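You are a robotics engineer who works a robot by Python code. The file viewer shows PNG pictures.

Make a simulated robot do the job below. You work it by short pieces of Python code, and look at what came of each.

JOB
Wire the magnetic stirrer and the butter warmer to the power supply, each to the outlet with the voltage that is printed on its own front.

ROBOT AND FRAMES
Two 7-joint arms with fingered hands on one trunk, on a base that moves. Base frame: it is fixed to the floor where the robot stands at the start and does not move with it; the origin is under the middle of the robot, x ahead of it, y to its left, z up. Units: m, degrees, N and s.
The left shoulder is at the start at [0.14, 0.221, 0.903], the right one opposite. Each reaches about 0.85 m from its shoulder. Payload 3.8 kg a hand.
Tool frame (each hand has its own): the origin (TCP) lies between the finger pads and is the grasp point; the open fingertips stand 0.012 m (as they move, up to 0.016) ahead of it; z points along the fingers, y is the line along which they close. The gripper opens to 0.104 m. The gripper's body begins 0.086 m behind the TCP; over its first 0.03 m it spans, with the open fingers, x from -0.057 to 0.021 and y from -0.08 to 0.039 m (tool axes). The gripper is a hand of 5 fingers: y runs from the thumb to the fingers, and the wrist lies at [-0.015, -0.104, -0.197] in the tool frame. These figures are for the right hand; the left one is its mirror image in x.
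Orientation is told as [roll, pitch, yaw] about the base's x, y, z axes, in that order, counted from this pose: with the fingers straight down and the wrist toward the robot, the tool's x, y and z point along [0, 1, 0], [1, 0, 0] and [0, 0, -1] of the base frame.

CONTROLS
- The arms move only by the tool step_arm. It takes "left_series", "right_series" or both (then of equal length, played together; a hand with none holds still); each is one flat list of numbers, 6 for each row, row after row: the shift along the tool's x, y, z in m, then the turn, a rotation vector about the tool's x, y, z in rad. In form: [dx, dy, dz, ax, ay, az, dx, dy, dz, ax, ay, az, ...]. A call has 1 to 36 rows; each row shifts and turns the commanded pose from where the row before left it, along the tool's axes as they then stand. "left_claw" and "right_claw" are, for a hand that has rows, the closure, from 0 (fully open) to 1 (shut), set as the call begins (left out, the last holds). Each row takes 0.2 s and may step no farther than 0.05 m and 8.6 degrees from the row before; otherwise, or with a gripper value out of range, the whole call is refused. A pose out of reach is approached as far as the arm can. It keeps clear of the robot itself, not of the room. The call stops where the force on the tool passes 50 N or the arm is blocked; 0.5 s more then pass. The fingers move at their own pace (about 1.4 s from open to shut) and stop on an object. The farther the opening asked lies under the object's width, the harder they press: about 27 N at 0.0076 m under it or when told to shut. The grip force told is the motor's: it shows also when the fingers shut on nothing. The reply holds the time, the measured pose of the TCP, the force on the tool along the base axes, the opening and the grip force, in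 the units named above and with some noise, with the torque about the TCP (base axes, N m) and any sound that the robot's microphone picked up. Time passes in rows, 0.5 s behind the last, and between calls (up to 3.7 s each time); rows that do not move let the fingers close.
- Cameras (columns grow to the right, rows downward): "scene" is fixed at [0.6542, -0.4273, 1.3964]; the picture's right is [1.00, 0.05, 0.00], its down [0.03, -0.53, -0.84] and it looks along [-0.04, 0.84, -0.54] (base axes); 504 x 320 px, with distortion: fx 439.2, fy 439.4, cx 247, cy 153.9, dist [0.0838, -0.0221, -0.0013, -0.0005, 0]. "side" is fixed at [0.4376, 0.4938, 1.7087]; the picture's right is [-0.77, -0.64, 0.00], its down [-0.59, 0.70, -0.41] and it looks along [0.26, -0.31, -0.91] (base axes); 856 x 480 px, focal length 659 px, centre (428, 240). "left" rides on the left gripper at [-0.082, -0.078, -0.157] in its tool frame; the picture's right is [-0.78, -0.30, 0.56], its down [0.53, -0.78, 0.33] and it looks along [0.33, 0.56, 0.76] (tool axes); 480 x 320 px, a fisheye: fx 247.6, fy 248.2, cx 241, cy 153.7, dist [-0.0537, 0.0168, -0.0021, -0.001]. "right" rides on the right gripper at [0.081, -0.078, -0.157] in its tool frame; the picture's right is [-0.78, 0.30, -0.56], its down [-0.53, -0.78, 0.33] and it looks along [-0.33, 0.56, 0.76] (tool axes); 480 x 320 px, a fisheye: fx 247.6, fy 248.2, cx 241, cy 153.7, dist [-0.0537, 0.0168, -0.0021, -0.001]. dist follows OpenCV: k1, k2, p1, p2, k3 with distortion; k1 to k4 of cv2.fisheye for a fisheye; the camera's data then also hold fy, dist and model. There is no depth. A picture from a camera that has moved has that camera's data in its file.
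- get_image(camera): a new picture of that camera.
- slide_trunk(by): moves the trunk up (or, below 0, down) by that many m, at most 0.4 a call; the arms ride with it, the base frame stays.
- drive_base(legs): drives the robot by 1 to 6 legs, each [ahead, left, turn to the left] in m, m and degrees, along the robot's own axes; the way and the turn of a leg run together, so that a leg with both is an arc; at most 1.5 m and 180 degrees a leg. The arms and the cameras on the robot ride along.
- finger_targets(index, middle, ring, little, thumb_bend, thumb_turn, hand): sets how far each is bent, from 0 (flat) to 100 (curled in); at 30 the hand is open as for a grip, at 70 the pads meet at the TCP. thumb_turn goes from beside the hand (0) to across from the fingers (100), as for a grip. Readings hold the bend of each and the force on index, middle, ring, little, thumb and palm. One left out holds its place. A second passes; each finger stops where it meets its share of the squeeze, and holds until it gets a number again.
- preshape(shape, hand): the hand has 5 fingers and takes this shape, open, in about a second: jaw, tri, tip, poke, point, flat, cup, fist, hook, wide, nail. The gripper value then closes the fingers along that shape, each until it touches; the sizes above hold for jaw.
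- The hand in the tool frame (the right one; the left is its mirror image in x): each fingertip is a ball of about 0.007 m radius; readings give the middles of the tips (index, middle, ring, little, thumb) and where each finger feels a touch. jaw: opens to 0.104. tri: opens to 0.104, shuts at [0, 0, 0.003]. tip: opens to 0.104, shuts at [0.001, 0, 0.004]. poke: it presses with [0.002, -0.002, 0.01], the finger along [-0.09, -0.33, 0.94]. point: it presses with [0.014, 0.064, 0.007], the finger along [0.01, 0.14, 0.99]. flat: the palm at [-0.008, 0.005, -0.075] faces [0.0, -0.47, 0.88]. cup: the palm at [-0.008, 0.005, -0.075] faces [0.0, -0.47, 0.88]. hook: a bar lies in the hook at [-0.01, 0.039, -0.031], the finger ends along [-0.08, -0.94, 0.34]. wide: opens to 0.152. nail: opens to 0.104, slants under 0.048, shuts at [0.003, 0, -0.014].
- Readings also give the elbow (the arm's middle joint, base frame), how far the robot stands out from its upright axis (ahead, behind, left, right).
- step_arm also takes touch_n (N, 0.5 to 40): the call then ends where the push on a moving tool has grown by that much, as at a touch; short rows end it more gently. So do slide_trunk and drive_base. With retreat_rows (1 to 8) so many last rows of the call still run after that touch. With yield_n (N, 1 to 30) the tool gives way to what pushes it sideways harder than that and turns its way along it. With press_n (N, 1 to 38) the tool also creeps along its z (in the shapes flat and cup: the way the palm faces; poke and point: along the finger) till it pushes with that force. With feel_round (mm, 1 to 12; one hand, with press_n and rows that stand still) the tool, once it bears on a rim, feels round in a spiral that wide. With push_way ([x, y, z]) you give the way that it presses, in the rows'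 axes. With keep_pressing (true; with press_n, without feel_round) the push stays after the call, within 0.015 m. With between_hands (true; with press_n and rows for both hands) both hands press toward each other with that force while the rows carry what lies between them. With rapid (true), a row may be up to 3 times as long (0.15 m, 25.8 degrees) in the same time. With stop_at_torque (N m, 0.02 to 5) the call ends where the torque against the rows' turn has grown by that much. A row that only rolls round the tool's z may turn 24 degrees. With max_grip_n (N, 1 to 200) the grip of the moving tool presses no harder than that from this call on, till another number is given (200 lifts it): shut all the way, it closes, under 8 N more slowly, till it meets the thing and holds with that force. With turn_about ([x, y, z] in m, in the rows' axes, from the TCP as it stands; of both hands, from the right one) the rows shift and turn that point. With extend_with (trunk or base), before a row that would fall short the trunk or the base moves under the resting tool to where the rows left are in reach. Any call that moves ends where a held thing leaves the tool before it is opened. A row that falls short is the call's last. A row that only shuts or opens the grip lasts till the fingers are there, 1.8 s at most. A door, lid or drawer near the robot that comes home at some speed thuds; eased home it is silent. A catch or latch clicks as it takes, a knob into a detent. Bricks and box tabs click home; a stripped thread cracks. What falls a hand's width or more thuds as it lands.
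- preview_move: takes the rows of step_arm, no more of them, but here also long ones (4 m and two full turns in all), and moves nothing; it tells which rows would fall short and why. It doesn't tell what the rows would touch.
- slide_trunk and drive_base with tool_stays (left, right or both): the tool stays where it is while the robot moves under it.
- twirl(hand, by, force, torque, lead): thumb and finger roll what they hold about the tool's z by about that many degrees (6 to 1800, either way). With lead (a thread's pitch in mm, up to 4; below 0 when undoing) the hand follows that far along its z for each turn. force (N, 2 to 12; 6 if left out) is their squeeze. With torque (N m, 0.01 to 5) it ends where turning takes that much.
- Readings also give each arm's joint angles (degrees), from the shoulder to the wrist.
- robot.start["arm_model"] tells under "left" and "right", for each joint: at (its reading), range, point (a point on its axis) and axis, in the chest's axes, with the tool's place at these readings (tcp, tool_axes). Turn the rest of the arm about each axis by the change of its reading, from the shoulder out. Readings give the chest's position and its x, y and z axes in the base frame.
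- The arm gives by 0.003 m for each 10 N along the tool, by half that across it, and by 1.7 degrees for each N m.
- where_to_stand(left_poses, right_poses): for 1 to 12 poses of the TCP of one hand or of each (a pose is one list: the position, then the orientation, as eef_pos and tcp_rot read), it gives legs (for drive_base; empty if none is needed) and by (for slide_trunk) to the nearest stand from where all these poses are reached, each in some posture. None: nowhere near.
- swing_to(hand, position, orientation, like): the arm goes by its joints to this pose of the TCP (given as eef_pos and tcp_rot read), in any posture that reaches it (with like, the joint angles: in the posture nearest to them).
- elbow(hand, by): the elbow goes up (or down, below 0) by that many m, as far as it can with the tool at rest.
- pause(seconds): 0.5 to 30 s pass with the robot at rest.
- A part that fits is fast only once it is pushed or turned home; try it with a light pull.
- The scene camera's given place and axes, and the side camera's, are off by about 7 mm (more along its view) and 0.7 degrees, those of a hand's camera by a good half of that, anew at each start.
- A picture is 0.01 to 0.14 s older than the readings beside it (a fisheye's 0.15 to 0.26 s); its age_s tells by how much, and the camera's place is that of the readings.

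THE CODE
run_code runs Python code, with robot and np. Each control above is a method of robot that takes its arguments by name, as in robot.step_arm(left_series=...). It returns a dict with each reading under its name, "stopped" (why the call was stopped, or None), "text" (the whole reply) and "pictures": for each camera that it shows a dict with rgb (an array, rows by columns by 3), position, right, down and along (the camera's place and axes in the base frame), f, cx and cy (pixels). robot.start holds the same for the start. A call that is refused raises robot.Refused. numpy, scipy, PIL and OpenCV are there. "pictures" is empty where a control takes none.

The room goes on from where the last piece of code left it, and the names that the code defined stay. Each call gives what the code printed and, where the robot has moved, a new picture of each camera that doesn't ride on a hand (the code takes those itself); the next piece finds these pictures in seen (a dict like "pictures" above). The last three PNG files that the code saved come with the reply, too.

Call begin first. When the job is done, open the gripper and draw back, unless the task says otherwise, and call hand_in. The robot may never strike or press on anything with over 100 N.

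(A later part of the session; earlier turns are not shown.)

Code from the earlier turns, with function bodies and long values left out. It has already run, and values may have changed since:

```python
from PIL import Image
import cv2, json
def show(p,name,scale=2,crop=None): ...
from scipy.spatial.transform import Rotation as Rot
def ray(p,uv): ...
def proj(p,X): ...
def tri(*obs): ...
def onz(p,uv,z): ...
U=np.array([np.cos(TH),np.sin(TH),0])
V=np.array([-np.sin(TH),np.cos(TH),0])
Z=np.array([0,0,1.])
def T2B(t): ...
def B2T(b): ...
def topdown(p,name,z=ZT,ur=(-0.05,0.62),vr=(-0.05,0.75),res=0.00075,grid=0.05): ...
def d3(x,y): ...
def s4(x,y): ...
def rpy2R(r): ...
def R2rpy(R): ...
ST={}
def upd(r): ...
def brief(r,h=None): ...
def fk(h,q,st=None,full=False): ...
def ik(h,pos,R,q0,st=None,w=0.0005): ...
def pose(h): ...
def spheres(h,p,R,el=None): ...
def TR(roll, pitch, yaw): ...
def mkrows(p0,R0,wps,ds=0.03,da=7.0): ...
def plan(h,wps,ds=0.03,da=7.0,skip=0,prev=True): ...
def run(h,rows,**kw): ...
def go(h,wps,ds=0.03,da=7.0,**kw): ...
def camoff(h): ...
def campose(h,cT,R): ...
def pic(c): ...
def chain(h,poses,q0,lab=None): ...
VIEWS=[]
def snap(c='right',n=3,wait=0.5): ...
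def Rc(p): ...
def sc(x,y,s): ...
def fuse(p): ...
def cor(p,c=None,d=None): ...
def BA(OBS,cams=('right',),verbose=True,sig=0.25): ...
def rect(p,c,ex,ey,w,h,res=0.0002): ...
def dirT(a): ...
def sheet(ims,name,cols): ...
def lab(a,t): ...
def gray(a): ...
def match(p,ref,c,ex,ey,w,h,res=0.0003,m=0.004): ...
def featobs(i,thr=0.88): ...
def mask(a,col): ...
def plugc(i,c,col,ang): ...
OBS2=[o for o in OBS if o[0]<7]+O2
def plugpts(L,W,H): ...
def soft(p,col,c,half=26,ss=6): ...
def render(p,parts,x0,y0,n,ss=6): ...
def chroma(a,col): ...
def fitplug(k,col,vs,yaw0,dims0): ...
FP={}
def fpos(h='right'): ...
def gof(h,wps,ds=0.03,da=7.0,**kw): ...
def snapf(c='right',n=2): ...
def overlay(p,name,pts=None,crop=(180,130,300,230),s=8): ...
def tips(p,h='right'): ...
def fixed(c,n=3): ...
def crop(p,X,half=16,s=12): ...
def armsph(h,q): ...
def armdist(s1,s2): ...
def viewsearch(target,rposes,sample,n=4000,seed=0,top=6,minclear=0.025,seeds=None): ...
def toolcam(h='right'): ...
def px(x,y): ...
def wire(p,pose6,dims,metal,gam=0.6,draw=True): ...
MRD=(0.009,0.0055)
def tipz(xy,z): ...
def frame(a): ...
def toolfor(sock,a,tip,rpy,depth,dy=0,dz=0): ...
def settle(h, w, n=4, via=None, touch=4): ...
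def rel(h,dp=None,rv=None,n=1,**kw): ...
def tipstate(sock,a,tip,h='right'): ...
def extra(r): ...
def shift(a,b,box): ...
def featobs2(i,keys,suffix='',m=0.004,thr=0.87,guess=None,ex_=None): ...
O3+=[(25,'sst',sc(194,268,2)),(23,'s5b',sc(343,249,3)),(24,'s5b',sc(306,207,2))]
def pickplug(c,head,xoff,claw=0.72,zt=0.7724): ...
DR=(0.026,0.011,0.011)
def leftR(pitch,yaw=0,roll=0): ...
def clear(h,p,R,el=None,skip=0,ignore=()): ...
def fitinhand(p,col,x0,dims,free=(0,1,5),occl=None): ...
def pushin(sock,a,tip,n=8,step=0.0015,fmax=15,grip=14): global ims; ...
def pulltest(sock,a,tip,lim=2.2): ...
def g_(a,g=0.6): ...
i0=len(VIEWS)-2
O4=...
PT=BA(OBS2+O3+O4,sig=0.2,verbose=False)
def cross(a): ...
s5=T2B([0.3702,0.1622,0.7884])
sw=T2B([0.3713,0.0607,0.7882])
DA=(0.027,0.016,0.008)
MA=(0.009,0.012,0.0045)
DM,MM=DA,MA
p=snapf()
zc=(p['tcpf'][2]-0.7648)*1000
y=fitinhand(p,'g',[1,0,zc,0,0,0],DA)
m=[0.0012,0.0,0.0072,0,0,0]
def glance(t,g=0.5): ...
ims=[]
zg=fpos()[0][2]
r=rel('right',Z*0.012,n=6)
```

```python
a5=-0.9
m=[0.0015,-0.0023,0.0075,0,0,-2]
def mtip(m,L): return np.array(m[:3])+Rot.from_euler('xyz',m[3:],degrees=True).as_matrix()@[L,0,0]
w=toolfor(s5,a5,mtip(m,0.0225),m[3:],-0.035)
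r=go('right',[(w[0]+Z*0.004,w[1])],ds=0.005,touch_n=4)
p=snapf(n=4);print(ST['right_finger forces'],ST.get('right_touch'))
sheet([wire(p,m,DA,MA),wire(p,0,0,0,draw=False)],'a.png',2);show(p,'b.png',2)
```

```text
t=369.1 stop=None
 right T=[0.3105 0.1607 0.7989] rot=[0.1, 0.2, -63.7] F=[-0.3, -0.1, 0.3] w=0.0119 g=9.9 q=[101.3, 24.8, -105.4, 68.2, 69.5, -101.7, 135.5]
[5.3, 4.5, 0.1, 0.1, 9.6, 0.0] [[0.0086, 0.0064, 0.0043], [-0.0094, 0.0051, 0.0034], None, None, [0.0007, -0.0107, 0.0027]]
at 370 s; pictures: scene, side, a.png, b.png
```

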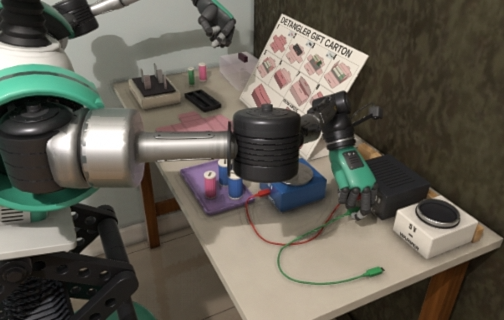

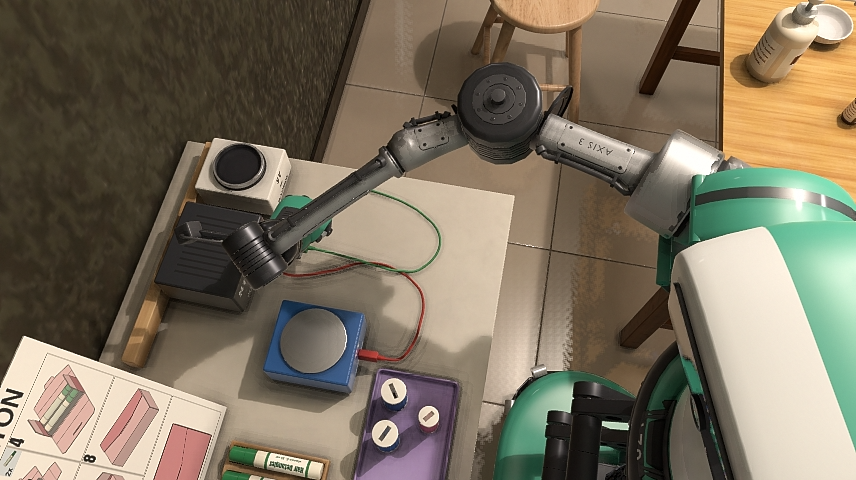

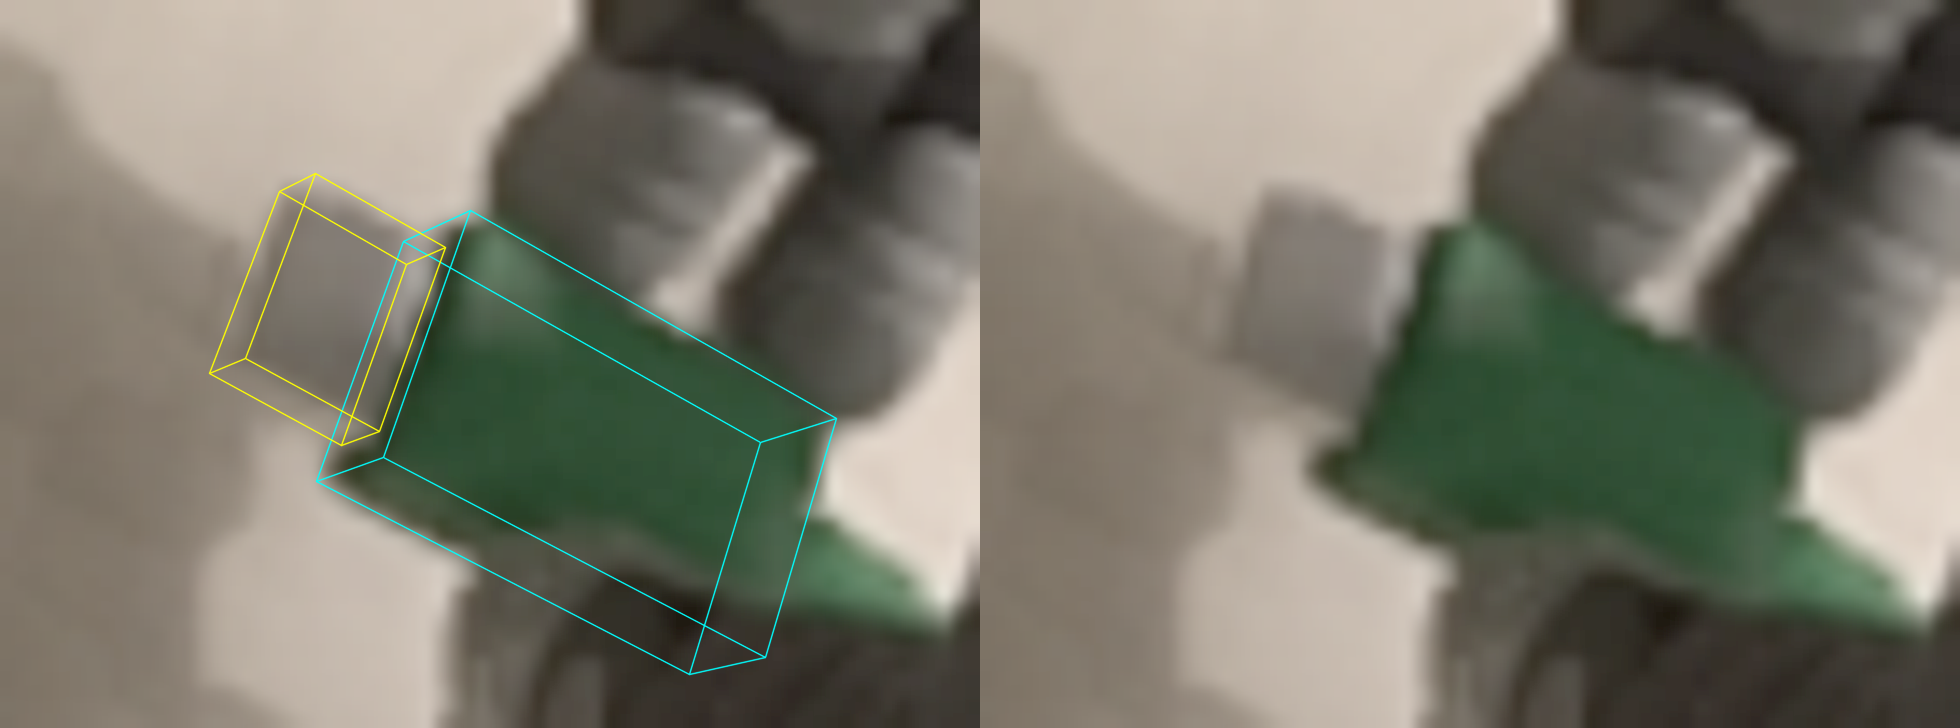

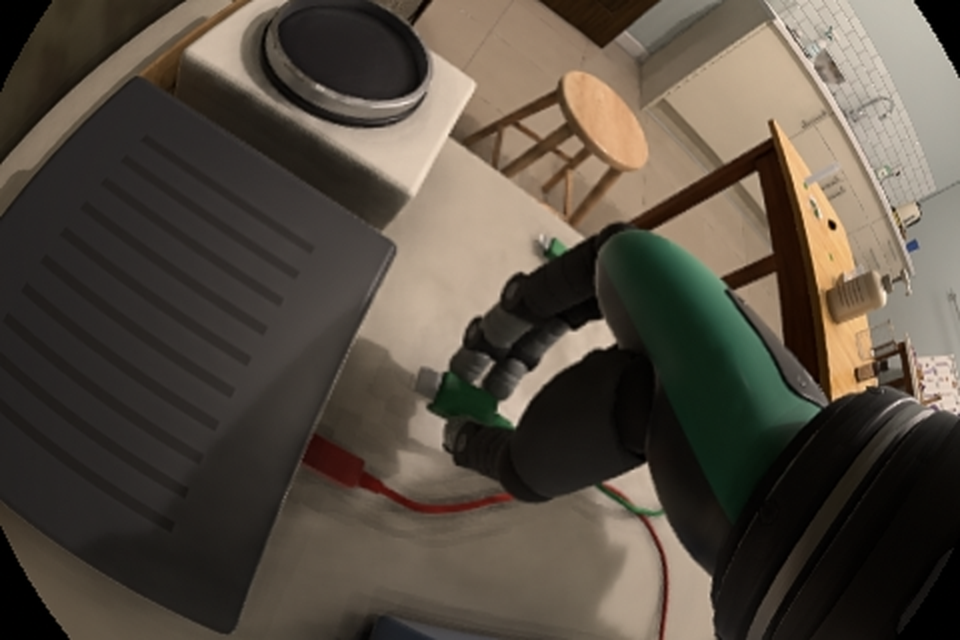

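```python
tipG=mtip(m,0.022)
w=toolfor(s5,a5,tipG,m[3:],-0.005)
r=gof('right',[(w[0]-dirT(a5)*0.024,w[1])],ds=0.004)
est=settle('right',w,6,-dirT(a5)*0.02)
tipstate(s5,a5,tipG)
ims=[];glance('pre')
r=rel('right',dirT(a5)*0.009,n=15,touch_n=3.5);extra(r)
tipstate(s5,a5,tipG);glance('touch');sheet(ims,'a.png',2)
```

```text
t=370.7 stop=None
 right T=[0.3166 0.1613 0.7962] rot=[0.1, 0.2, -63.7] F=[-0.1, 0.6, -0.2] w=0.0121 g=9.8 q=[100.8, 23.5, -105.3, 65.5, 69.3, -101.1, 134.4]
errs mm [[0.0, 0.0, 0.0], [-0.6, 0.0, 0.6], [0.3, 0.1, 1.9], [-0.2, -0.9, 0.7], [0.6, -0.5, 0.7], [0.1, -0.5, 0.6], [1.5, -0.8, -0.3]] est-target [ 0.21 -0.07 -0.15] rot err [ 0.24 -0.    0.18]
tip(depth,right,down) mm [-3.4  0.2  0.6] F [-0.6 -0.3  0. ] fing [5.2, 4.4, 0.0, 0.0, 9.5, 0.0] [[0.0076, 0.0064, 0.0039], [-0.0098, 0.0055, 0.0046], None, None, [0.0, -0.0112, 0.0023]]
pre 9.7 [5.2, 4.4, 0.0, 0.0, 9.5, 0.0] [[0.0076, 0.0064, 0.0039], [-0.0098, 0.0055, 0.0046], None, None, [0.0, -0.0112, 0.0023]] [[0.0086, 0.0104, 0.004], [-0.0092, 0.0108, 0.0041]] [-0.0002, -0.0159, 0.0025] [0.2, 0.2, 0.2]
stopped in row 14 (right hand): the force on the tool changed by as much as was asked; the commanded pose now lies on the row's line, as far along as the tool got | right joints allow a turn about the tool's z of: [20.0, -180.0] / stopped in row 14 (right hand): the force on the tool changed by as much as was asked; the commanded pose now lies on the row's line, as far along as the tool got
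tip(depth,right,down) mm [ 2.2 -0.  -0.5] F [-2.4 -0.1 -0.1] fing [4.7, 4.5, 0.1, 0.0, 9.7, 0.0] [[0.0097, 0.0055, 0.0043], [-0.0096, 0.0074, 0.0032], None, None, [-0.0003, -0.0115, 0.0031]]
touch 9.8 [4.7, 4.5, 0.1, 0.0, 9.7, 0.0] [[0.0097, 0.0055, 0.0043], [-0.0096, 0.0074, 0.0032], None, None, [-0.0003, -0.0115, 0.0031]] [[0.0086, 0.0104, 0.004], [-0.0092, 0.0108, 0.0041]] [-0.0002, -0.0159, 0.0025] [-3.2, -1.8, 0.3]
at 383 s; pictures: scene, side, a.png
```

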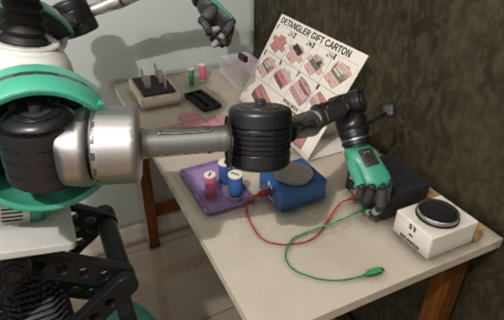

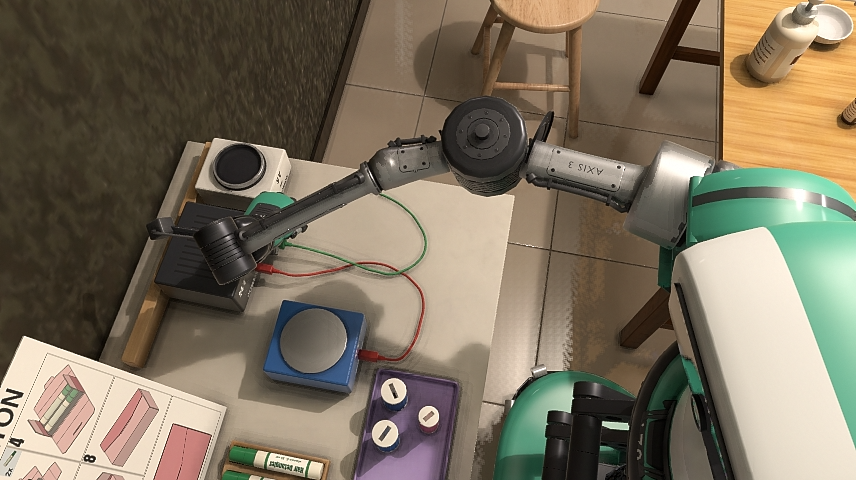

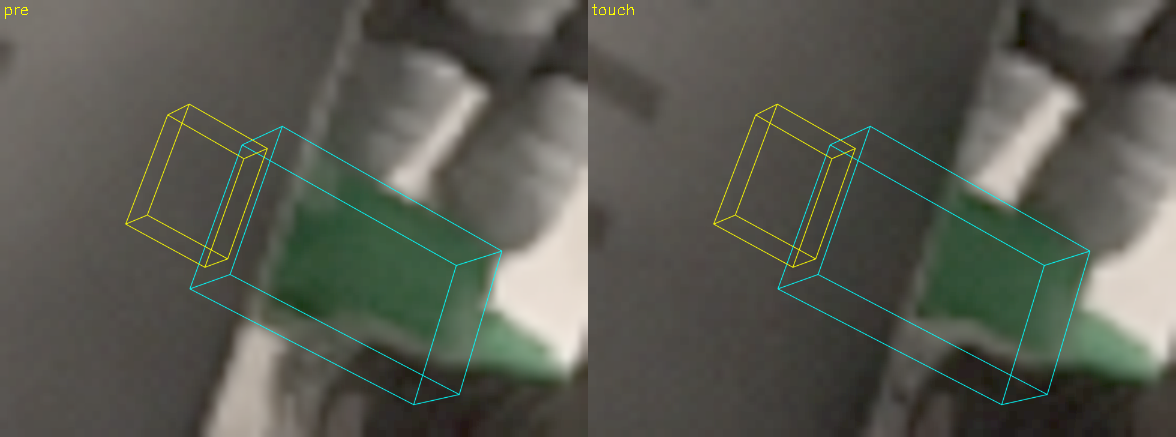

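```python
pushin(s5,a5,tipG,n=8,grip=13,fmax=12);print(ST['right_torque'])
```

```text
None [] tip(depth,right,down) mm [3.5 2.4 0.2] F [-5.3 -0.4 -0.6] fing [5.9, 5.7, 0.0, 0.0, 12.1, 0.1] [[0.0099, 0.0051, 0.0039], [-0.0093, 0.0072, 0.0032], None, None, [0.0002, -0.0117, 0.0043]]
   left [-0.28, 0.2, 0.05]
None [] tip(depth,right,down) mm [ 4.5  1.3 -0.1] F [-5.  -0.9 -0. ] fing [6.2, 5.2, 0.1, 0.0, 12.9, 0.0] [[0.008, 0.0052, 0.0042], [-0.0101, 0.0067, 0.0043], None, None, [0.0002, -0.0107, 0.0031]]
   left [-0.09, 0.29, -0.01]
None [] tip(depth,right,down) mm [4.  0.2 0. ] F [-6.7 -0.6 -0.4] fing [6.5, 5.3, 0.1, 0.0, 12.4, 0.0] [[0.0081, 0.0043, 0.0043], [-0.0101, 0.006, 0.0034], None, None, [-0.0001, -0.0113, 0.0031]]
   left [-0.19, 0.0, 0.38]
None [] tip(depth,right,down) mm [ 5.4  1.  -0.5] F [-8.  -0.1 -0.9] fing [6.7, 5.6, 0.1, 0.0, 12.4, 0.1] [[0.0082, 0.0049, 0.0038], [-0.0102, 0.0063, 0.004], None, None, [-0.0003, -0.0111, 0.0031]]
   left [-0.28, -0.13, 0.44]
None [] tip(depth,right,down) mm [5.9 0.8 0.7] F [-7.9  0.3 -0.6] fing [6.9, 5.7, 0.1, 0.0, 12.2, 0.0] [[0.0079, 0.0046, 0.0043], [-0.0103, 0.006, 0.0041], None, None, [0.0003, -0.0117, 0.0028]]
   left [0.11, 0.06, 0.04]
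None [] tip(depth,right,down) mm [7.5 2.4 0.7] F [-9.1  0.2 -1.1] fing [6.3, 6.1, 0.0, 0.0, 12.3, 0.1] [[0.0078, 0.005, 0.0041], [-0.0096, 0.0077, 0.0043], None, None, [-0.0004, -0.0111, 0.0033]]
   left [-0.11, 0.33, -0.2]
None ['heard: snap'] tip(depth,right,down) mm [10.1  1.4  1. ] F [-7.6  0.4 -0.6] fing [6.7, 5.1, 0.0, 0.0, 12.2, 0.1] [[0.0085, 0.0048, 0.0037], [-0.01, 0.0067, 0.0044], None, None, [-0.0005, -0.0106, 0.003]]
   left [-0.49, 0.01, -0.01]
[0.0, 0.02, 0.06]
at 393 s; pictures: scene, side, a.png
```

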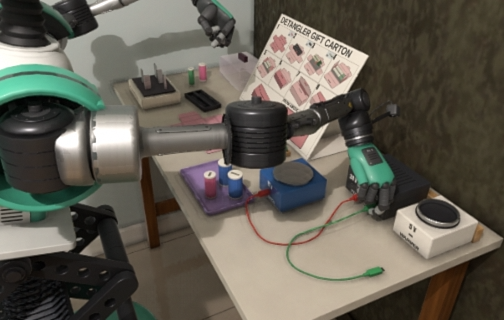

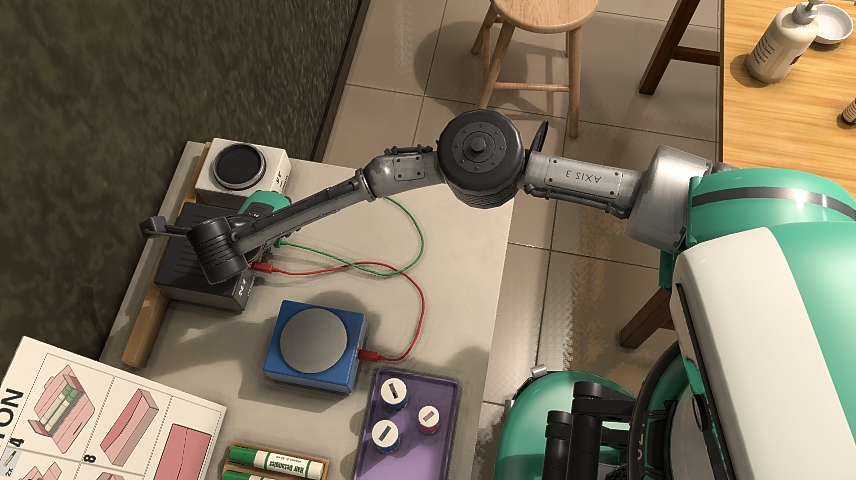

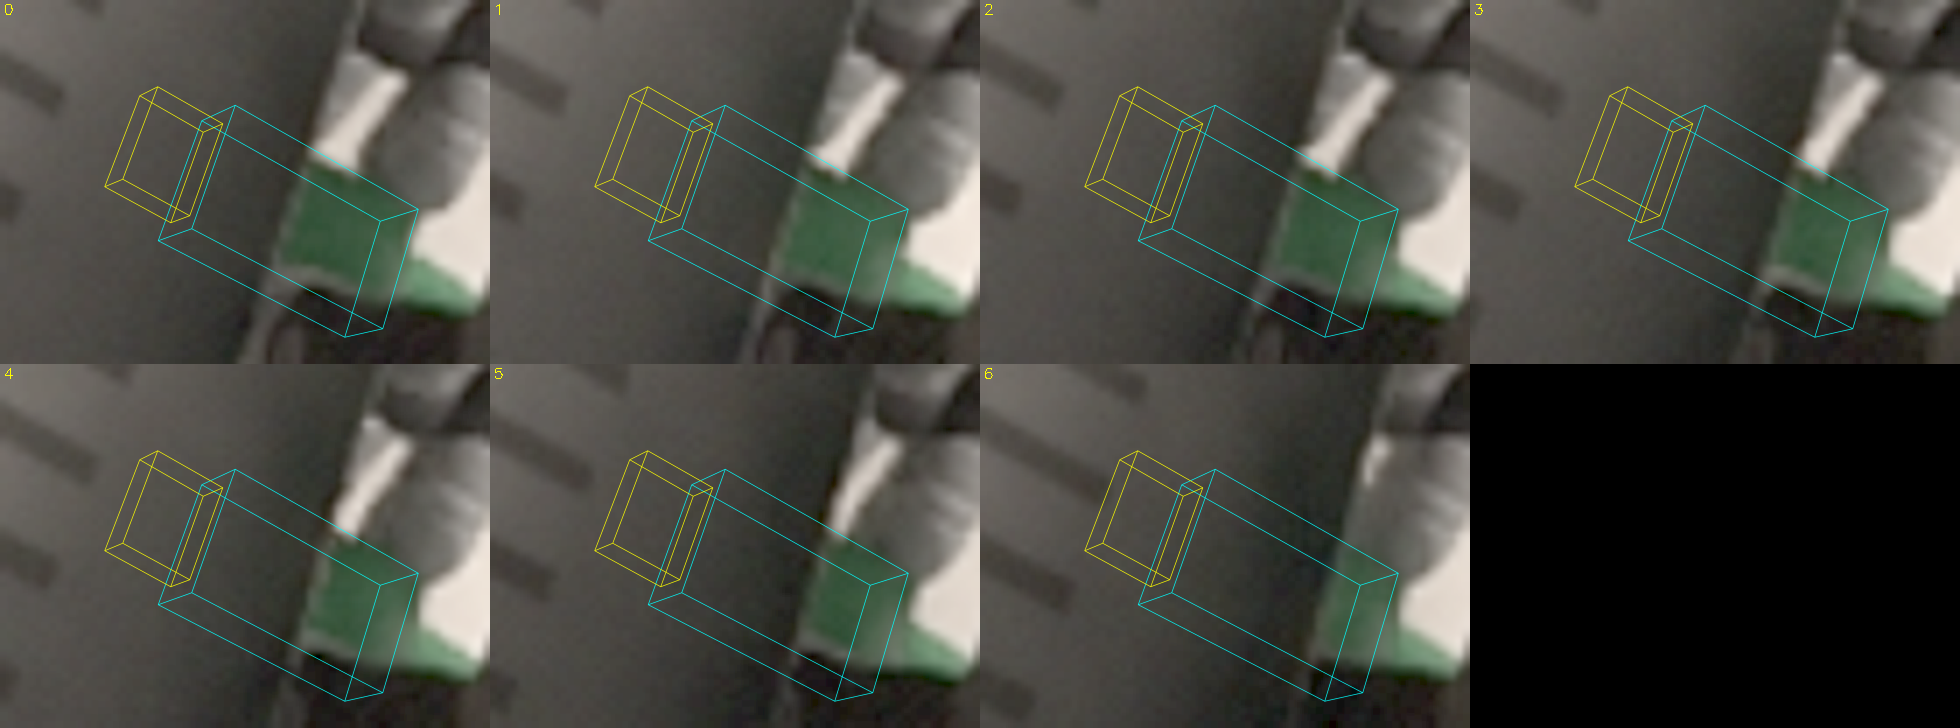

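```python
pushin(s5,a5,tipG,n=2,grip=13,fmax=10)
pulltest(s5,a5,tipG,lim=2.0)
r=rel('right',U*0.001,n=2)
r=run('right',[[0]*6]*5,right_claw=0.78);print(r['right_finger forces'],r['right_fingertips'])
r=rel('right',-U*0.004,n=3,touch_n=3);extra(r)
r=rel('right',Z*0.06-U*0.004,n=12,touch_n=3);extra(r)
i1=len(VIEWS)
vl=[([0.20,0.14,0.99],TR(0,-8,-35)),([0.30,0.13,0.985],TR(0,0,-85))]
for c,R in vl:
    w=campose('right',c,R);rows=plan('right',[w]);r=run('right',rows);snapf(n=3)
Image.fromarray(np.hstack([VIEWS[-2]['rgb'],VIEWS[-1]['rgb']])).resize((1920,640),Image.LANCZOS).save('c.png')
sheet([g_(rect(cor(VIEWS[i1]),T2B([0.36,0.185,0.792]),-V,-U,0.10,0.07,0.00012),0.8)],'b.png',1)
```

```text
None [] tip(depth,right,down) mm [11.9  1.9 -1. ] F [-9.  -0.1 -0.2] fing [7.2, 5.1, 0.1, 0.0, 12.1, 0.1] [[0.0077, 0.0065, 0.0032], [-0.0102, 0.0069, 0.0048], None, None, [-0.0002, -0.0106, 0.0033]]
   left [-0.08, 0.27, -0.35]
None [] tip(depth,right,down) mm [12.2  1.9 -0.6] F [-9.8 -0.  -1.2] fing [7.5, 5.2, 0.1, 0.0, 12.3, 0.0] [[0.0089, 0.0062, 0.0038], [-0.0099, 0.0056, 0.0037], None, None, [0.0002, -0.0114, 0.0035]]
   left [-0.03, -0.27, -0.1]
[]tip(depth,right,down) mm [11.2  2.4  0.6] F [-5.8 -0.7 -1. ] fing [6.8, 4.8, 0.1, 0.1, 12.3, 0.0] [[0.0079, 0.0044, 0.004], [-0.0103, 0.0061, 0.0042], None, None, [0.0004, -0.0104, 0.0027]]
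   left [0.28, 0.02, -0.11]
[]tip(depth,right,down) mm [11.9  1.4  0.9] F [-3.  -0.3  0.2] fing [6.6, 4.6, 0.0, 0.1, 11.9, 0.0] [[0.0077, 0.0066, 0.0041], [-0.009, 0.0064, 0.0041], None, None, [0.0017, -0.0117, 0.0027]]
   left [0.03, -0.25, 0.11]
[]tip(depth,right,down) mm [11.5  1.6  0.7] F [-1.9 -1.7  0.8] fing [6.5, 5.4, 0.0, 0.0, 13.6, 0.0] [[0.009, 0.0059, 0.0042], [-0.009, 0.0068, 0.0038], None, None, [0.0009, -0.0111, 0.0035]]
   left [-0.15, -0.13, -0.08]
[]tip(depth,right,down) mm [10.5  1.7  0.1] F [-1.2 -1.1 -0.1] fing [7.0, 5.7, 0.1, 0.1, 13.5, 0.0] [[0.0083, 0.0063, 0.0043], [-0.0095, 0.0065, 0.0041], None, None, [0.0013, -0.0111, 0.0034]]
   left [-0.14, 0.13, 0.01]
[]tip(depth,right,down) mm [9.6 2.2 0.7] F [ 2.8 -1.5  0.4] fing [6.2, 4.9, 0.0, 0.0, 12.6, 0.0] [[0.01, 0.0055, 0.0043], [-0.0096, 0.0068, 0.0038], None, None, [0.0001, -0.0108, 0.0024]]
   left [-0.23, -0.02, 0.47]
t=403.3 stop=None
 right T=[0.3563 0.1576 0.7947] rot=[0.1, -0.3, -64.0] F=[0.2, 0.7, 0.3] w=0.0214 g=0.1 q=[98.4, 14.5, -104.2, 46.7, 67.3, -98.3, 125.4]
[0.1, 0.0, 0.0, 0.0, 0.1, 0.1] [[0.0086, 0.018, 0.004], [-0.0092, 0.0183, 0.0041], [-0.0247, -0.0071, -0.0547], [-0.0365, -0.0091, -0.0622], [0.0007, -0.0201, 0.0026]]
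None | right joints allow a turn about the tool's z of: [20.0, -180.0]
None | right joints allow a turn about the tool's z of: [20.0, -190.0]
rows 9 clear (0.037, 'ps', 0) ikerr 0.0 q [ 113.   77. -113.  119.   40.  -72.   88.]
every row is in reach
right fingertips at the last pose, as now bent (base frame): [[0.872, 0.15, 0.843], [0.87, 0.132, 0.843], [0.836, 0.12, 0.898], [0.831, 0.109, 0.904], [0.833, 0.145, 0.838]]
t=409.5 stop=None
 right T=[0.2349 0.0179 0.8438] rot=[0.1, -8.3, -6.1] F=[0.7, 0.3, -0.2] w=0.0214 g=0.1 q=[114.1, 77.1, -114.7, 118.6, 39.4, -71.0, 89.2]
rows 8 clear (0.066, 'table', 0) ikerr 0.0 q [ 108.   56. -108.  101.   63. -101.  130.]
every row is in reach
right fingertips at the last pose, as now bent (base frame): [[0.849, 0.153, 0.824], [0.834, 0.143, 0.824], [0.807, 0.154, 0.883], [0.797, 0.15, 0.89], [0.82, 0.179, 0.825]]
t=412.0 stop=None
 right T=[0.2258 0.0447 0.8282] rot=[0.0, 0.1, -56.1] F=[0.3, -0.6, -0.5] w=0.0214 g=0.0 q=[108.8, 55.6, -109.5, 101.3, 63.0, -99.8, 130.3]
at 413 s; pictures: scene, side, a.png, c.png, b.png
```

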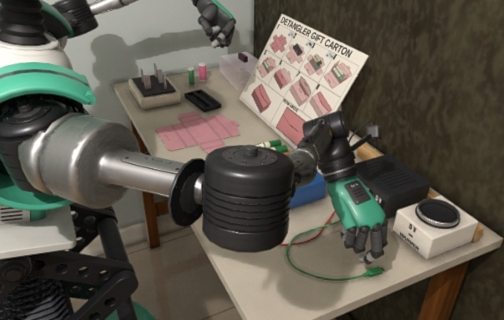

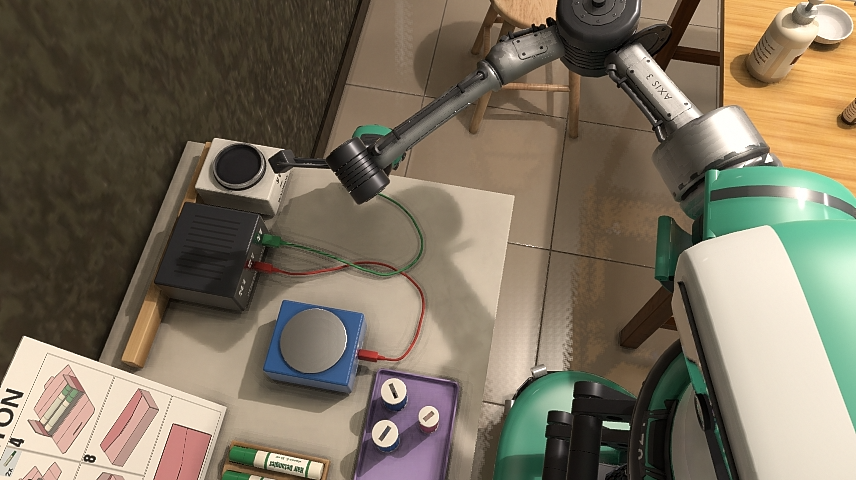

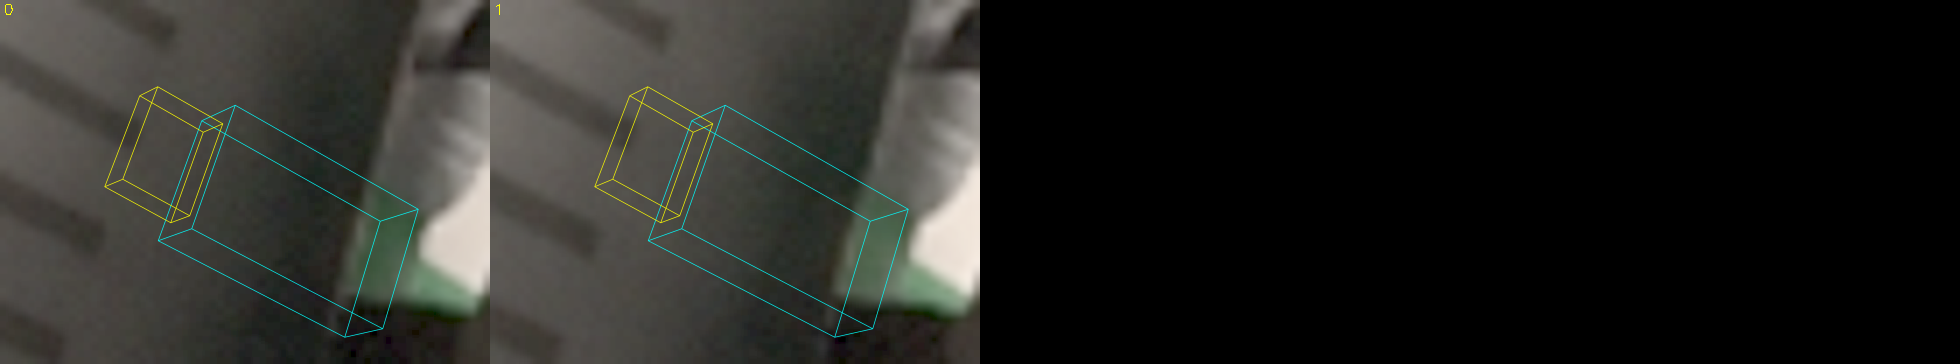

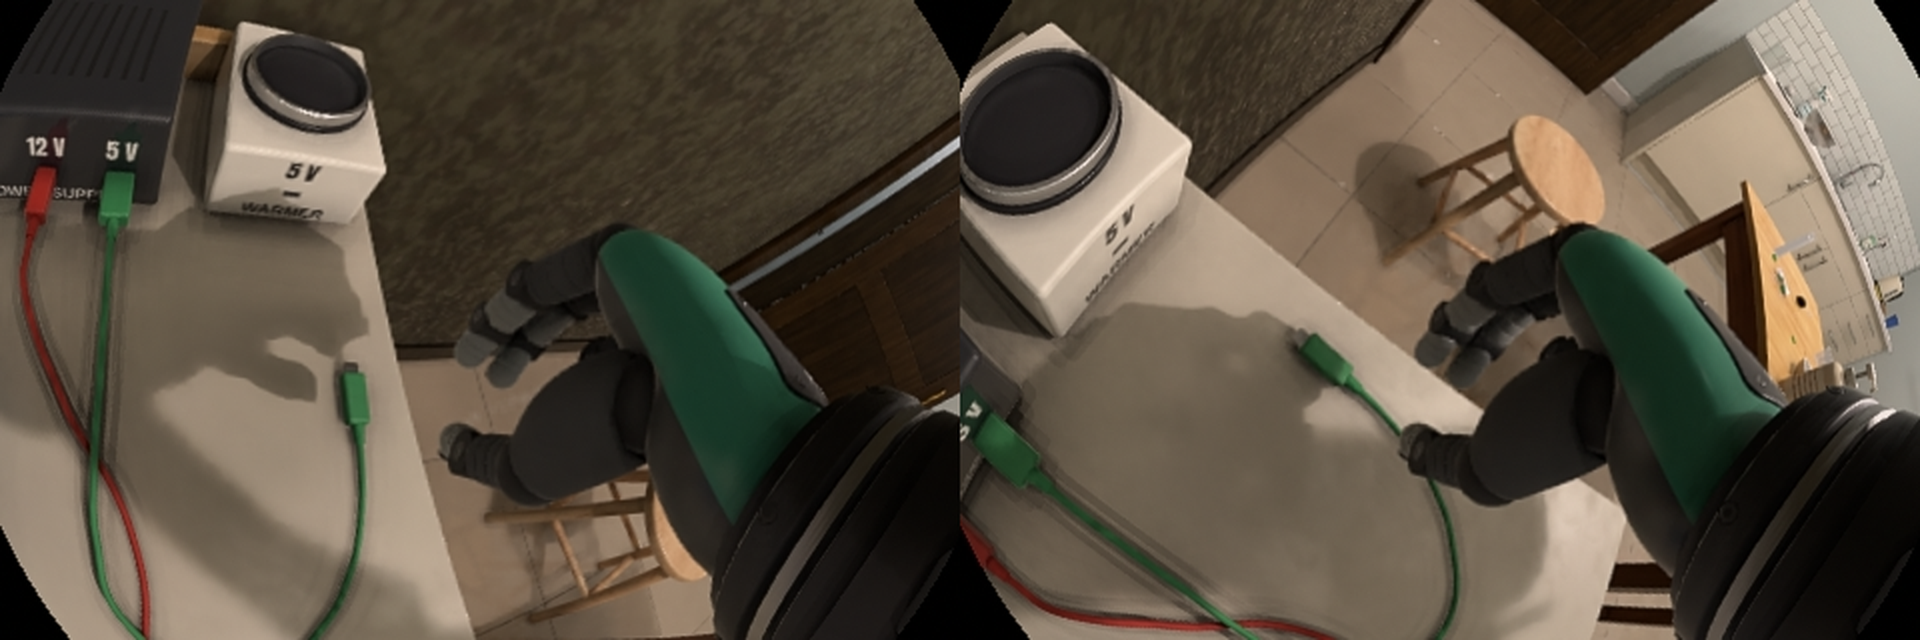

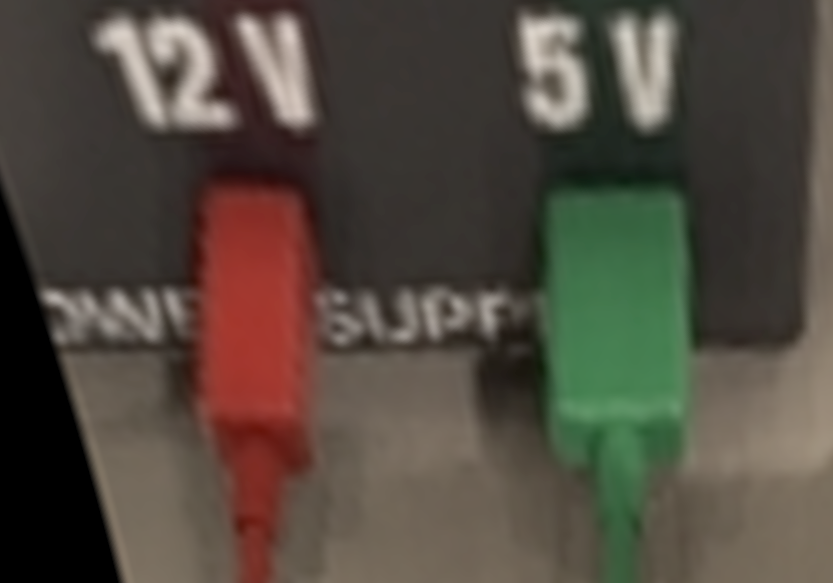

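```python
O5=[]
for i in(i1,i1+1): O5+=featobs2(i,['LW5','LWW','LWs'])
PT=BA(OBS2+O3+O4+O5,sig=0.2,verbose=False);print([(i,k) for i,k,_ in O5],B2T(PT['LWs']),B2T(PT['sw']),[np.round(VIEWS[i]['d']*1000,1) for i in(i1,i1+1) if 'd' in VIEWS[i]])
PT['gB3']=tri((cor(VIEWS[i1]),sc(355,400,2)),(cor(VIEWS[i1+1]),sc(367,358,2)))[0];print(B2T(PT['gB3']))
FP['gB3']=fitplug('gB3','g',[i1,i1+1],-12,[26,11,7])
sheet([cross(g_(rect(cor(VIEWS[i]),np.r_[FP['gB3'][0][:2],0.7672],dirT(FP['gB3'][1]-90),-dirT(FP['gB3'][1]),0.05,0.06,0.00012),0.8)) for i in(i1,i1+1)],'b.png',2)
DB=(0.026,0.0115,0.007);MB=(0.0075,0.0083,0.0026);DM,MM=DB,MB
g,Rg,est=pickplug(FP['gB3'][0],FP['gB3'][1],0.0012,claw=0.76)
r=rel('right',-Z*0.005,n=10,touch_n=1.5);extra(r)
p=snapf();print(B2T(p['tcpf']),ST['right_mean force'],ST['right_finger forces'],ST['right_fingertips'])
zc=(p['tcpf'][2]-0.7642)*1000
y=fitinhand(p,'g',[1,0,zc,0,0,0],DB);print(y)
Image.fromarray(wire(p,y,DB,MB)).save('a.png')
```

```text
right [-0.0007 -0.0003 -0.005  -0.0005  0.0017 -0.0021] sd [0.0005 0.0004 0.0004 0.0012 0.0012 0.0013]
rms 0.13939339673145415 n 140
[(48, 'LW5'), (48, 'LWW'), (48, 'LWs')] [0.3714 0.0604 0.7874] [0.3711 0.0607 0.7881] [array([-0.1, -0.5, -0.1, -0.8,  0.2, -0.7])]
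[0.2606 0.0302 0.7633]
gB3 [0.2614 0.0319 0.7649] [-6.2 24.5  9.9  6.1]
t=413.9 stop=None
 right T=[0.26   0.032  0.8023] rot=[-0.3, -0.1, -67.3] F=[1.0, -0.4, -0.3] w=0.0228 g=0.1 q=[103.7, 47.2, -107.9, 84.4, 66.3, -99.6, 133.8]
errs mm [[0.0, 0.0, 0.0], [0.5, -2.1, 0.3], [0.2, -0.0, -0.8], [0.0, -1.3, 0.7]] est-target [-0.05 -0.14  0.23] rot err [-0.05 -0.32  0.  ]
stopped in row 6 (right hand): the force on the tool changed by as much as was asked; the commanded pose now lies on the row's line, as far along as the tool got | right joints allow a turn about the tool's z of: [70.0, -110.0] / stopped in row 6 (right hand): the force on the tool changed by as much as was asked; the commanded pose now lies on the row's line, as far along as the tool got
[0.2596 0.0322 0.7725] [0.06, -0.11, 1.29] [0.0, 0.0, 0.1, 0.0, 1.1, 0.0] [[0.0095, 0.0187, 0.0043], [-0.0091, 0.0195, 0.0038], [-0.0247, -0.0071, -0.0547], [-0.0365, -0.0091, -0.0622], [0.0004, -0.02, 0.0035]]
[0.0003 0.0015 0.0083 0.     0.     1.1218]
at 421 s; pictures: scene, side, b.png, a.png
```

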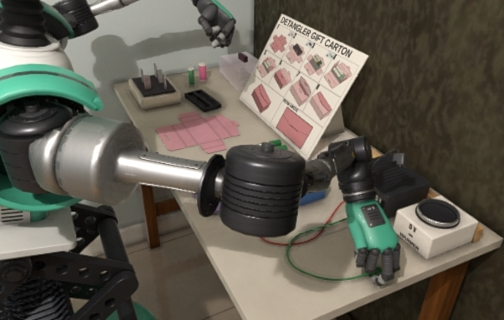

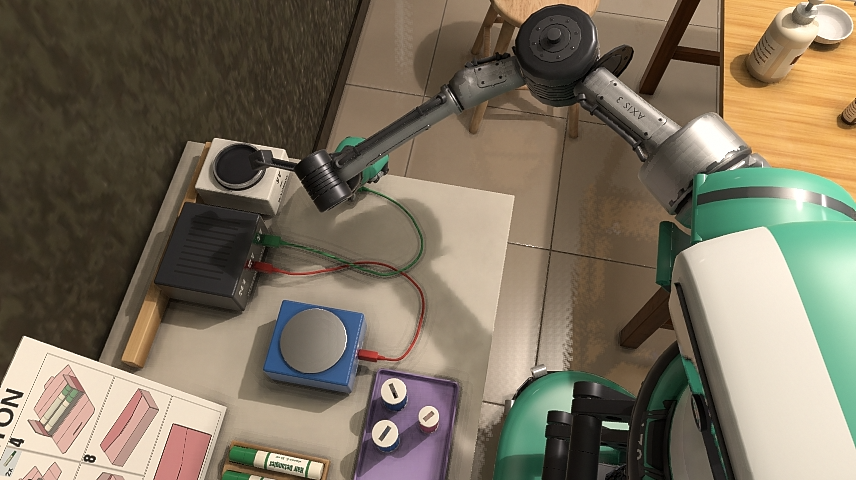

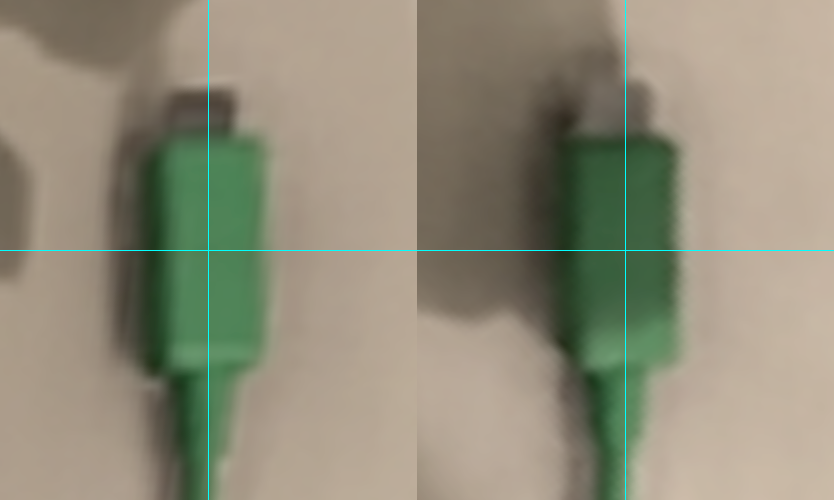

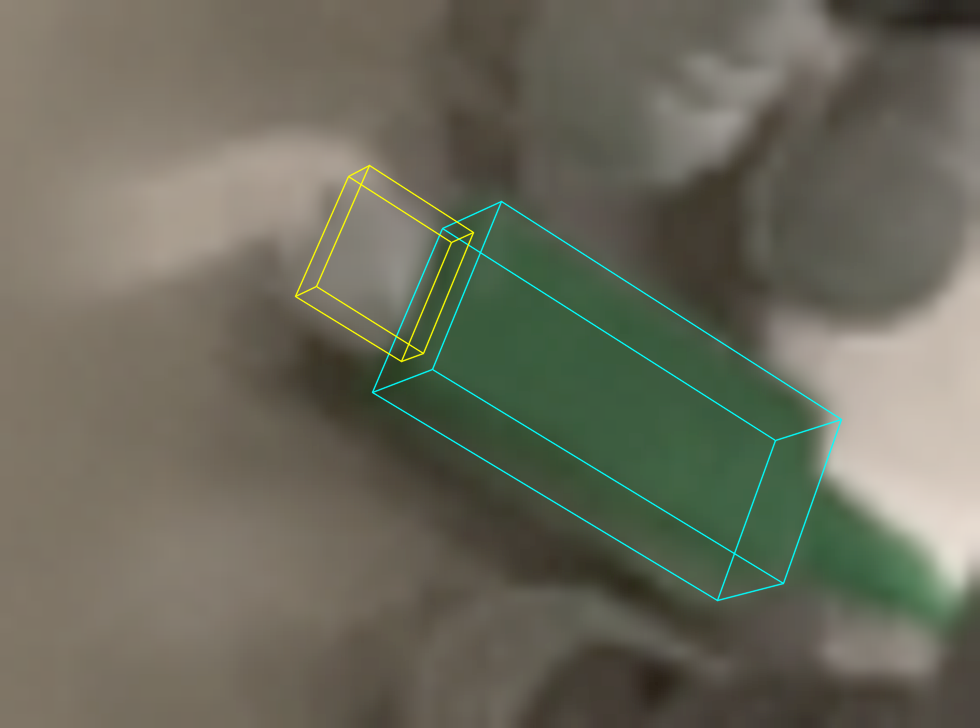

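```python
r=run('right',[[0,0.0005,0.0005,np.radians(0.75),0,0]]*2+[[0,0,0.0003,0,0,0]]*2,touch_n=3);upd(robot.pause(seconds=0.5));print(ST['right_mean force'],ST['right_finger forces'],B2T(fpos()[0]))
m=[0.0012,0.0,0.0078,0,0,0]
ims=[];glance('open')
r=run('right',[[0]*6]*7,right_claw=1.0,max_grip_n=4);glance('4')
r=run('right',[[0]*6]*4,right_claw=1.0,max_grip_n=8);glance('8');zg=fpos()[0][2];print(zg)
r=rel('right',Z*0.010,n=6);extra(r);upd(robot.pause(seconds=0.5));glance('lift')
sheet(ims,'a.png',2)
```

```text
t=422.2 stop=None
 right T=[0.2605 0.0304 0.7729] rot=[0.5, 1.4, -67.2] F=[-0.5, 0.1, 2.7] w=0.0248 g=0.2 q=[102.1, 47.1, -109.8, 83.7, 66.3, -94.9, 135.3]
[-0.74, -0.34, 2.79] [0.6, 2.7, 0.0, 0.0, 0.0, 0.0] [0.2609 0.0309 0.772 ]
open 0.1 [3.4, 0.7, 0.0, 0.0, 0.0, 0.1] [[0.0079, 0.0211, 0.012], [-0.0131, 0.0181, 0.0122], None, None, None] [[0.0094, 0.0203, 0.0043], [-0.0093, 0.0197, 0.0047]] [0.0004, -0.02, 0.0035] [-0.3, -0.1, 3.6]
t=425.4 stop=None
 right T=[0.2608 0.0312 0.7739] rot=[0.6, 1.4, -67.2] F=[0.4, -1.5, 3.3] w=0.0077 g=4.1 q=[102.2, 47.2, -109.8, 83.7, 66.2, -95.0, 135.3]
4 4.1 [5.9, 2.2, 0.0, 0.0, 4.7, 0.0] [[0.0072, 0.0111, 0.0094], [-0.0094, 0.0066, 0.0042], None, None, [0.0012, -0.0065, 0.0043]] [[0.0092, 0.0107, 0.0036], [-0.0096, 0.0107, 0.0035]] [0.0, -0.013, 0.0029] [0.4, -1.5, 3.3]
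t=426.3 stop=None
 right T=[0.2588 0.0309 0.7734] rot=[0.6, 1.4, -67.4] F=[-0.6, -1.6, 4.9] w=0.0065 g=7.5 q=[102.2, 47.2, -109.8, 83.7, 66.2, -95.1, 135.4]
8 7.5 [9.7, 3.7, 0.0, 0.0, 8.6, 0.0] [[0.0079, 0.0088, 0.0089], [-0.0085, 0.0061, 0.0036], None, None, [0.0004, -0.007, 0.0037]] [[0.0105, 0.0114, 0.0049], [-0.0076, 0.0107, 0.0039]] [0.0002, -0.0129, 0.003] [-0.6, -1.6, 4.9]
0.7728057893403932
None | right joints allow a turn about the tool's z of: [70.0, -110.0]
lift 8.0 [5.1, 3.5, 0.0, 0.1, 8.3, 0.1] [[0.0095, 0.0066, 0.0055], [-0.0079, 0.0055, 0.0034], None, None, [0.0011, -0.0067, 0.0042]] [[0.0105, 0.0114, 0.0049], [-0.0088, 0.0111, 0.0044]] [0.0007, -0.0131, 0.0022] [0.1, -0.2, 0.1]
at 429 s; pictures: scene, side, a.png
```

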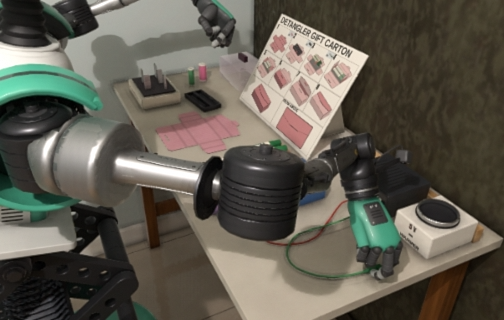

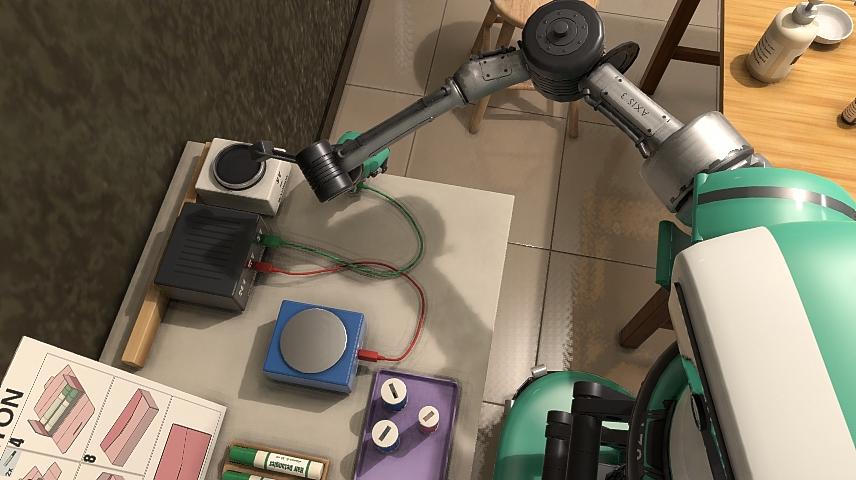

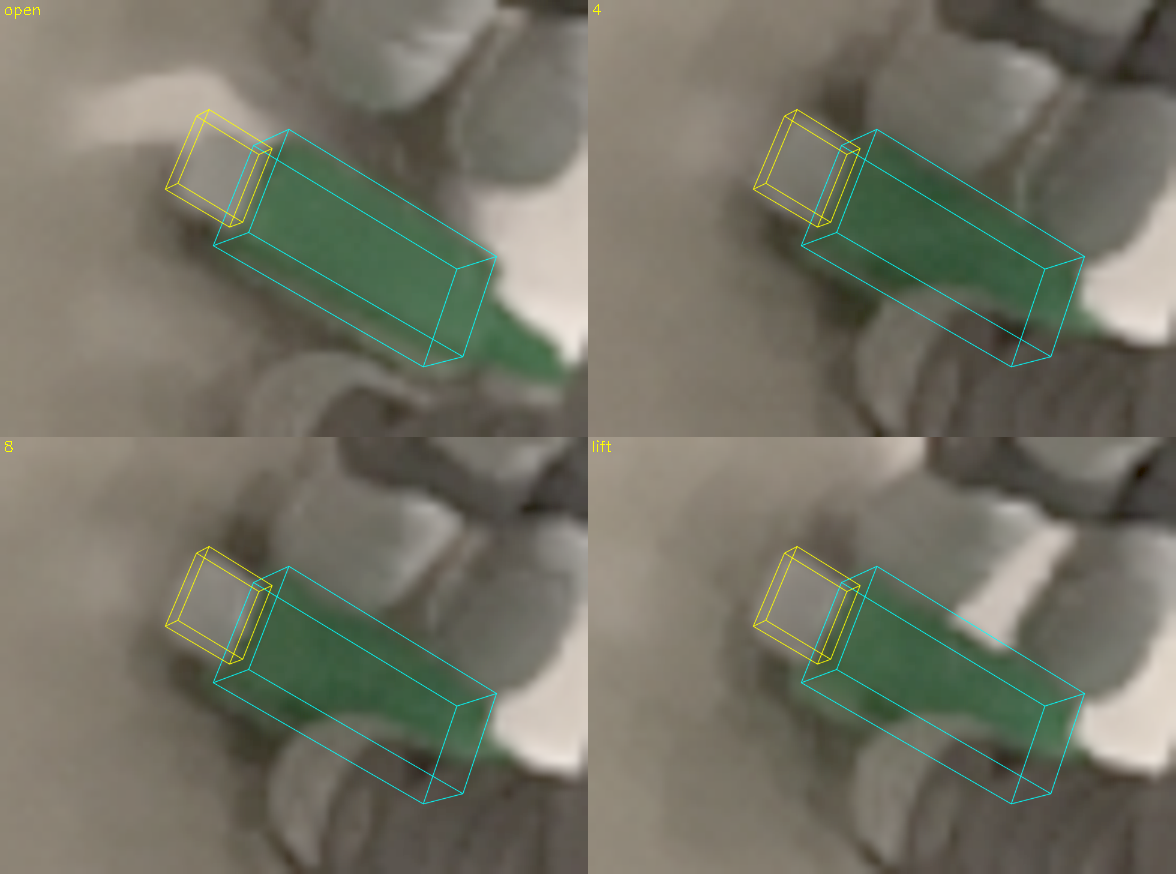

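```python
m=[0.0015,-0.0003,0.0082,-1.5,-1,-1]
w=toolfor(sw,0,mtip(m,0.0205),m[3:],-0.035)
r=go('right',[(w[0]+Z*0.002,w[1])],ds=0.005,touch_n=4)
r=run('right',[[0]*6]*4,right_claw=1.0,max_grip_n=11)
T=[]
for i in range(8):
    r=robot.pause(seconds=0.5);upd(r);t=r['right_touch'];T.append([t[0],t[1],t[4]])
print(np.mean(T,0),np.std(T,0))
p=snapf(n=4);print(ST['right_finger forces'])
sheet([wire(p,m,DB,MB),wire(p,0,0,0,draw=False)],'a.png',2);show(p,'b.png',2)
```

```text
t=432.3 stop=None
 right T=[0.3162 0.0604 0.7978] rot=[0.8, 1.7, -61.9] F=[-0.1, -0.4, 0.0] w=0.0056 g=8.0 q=[102.2, 37.4, -106.5, 70.9, 66.2, -94.4, 126.1]
t=433.2 stop=None
 right T=[0.3159 0.0601 0.7976] rot=[0.8, 1.7, -61.9] F=[0.4, -0.1, -0.7] w=0.0064 g=11.0 q=[102.2, 37.5, -106.5, 71.0, 66.2, -94.4, 126.1]
[[ 0.0096  0.0057  0.0049]
 [-0.0085  0.006   0.0039]
 [ 0.0002 -0.0071  0.0043]] [[0.0005 0.0004 0.0003]
 [0.0004 0.0003 0.0003]
 [0.0006 0.0002 0.0003]]
[6.8, 4.4, 0.1, 0.0, 10.9, 0.0]
at 438 s; pictures: scene, side, a.png, b.png
```

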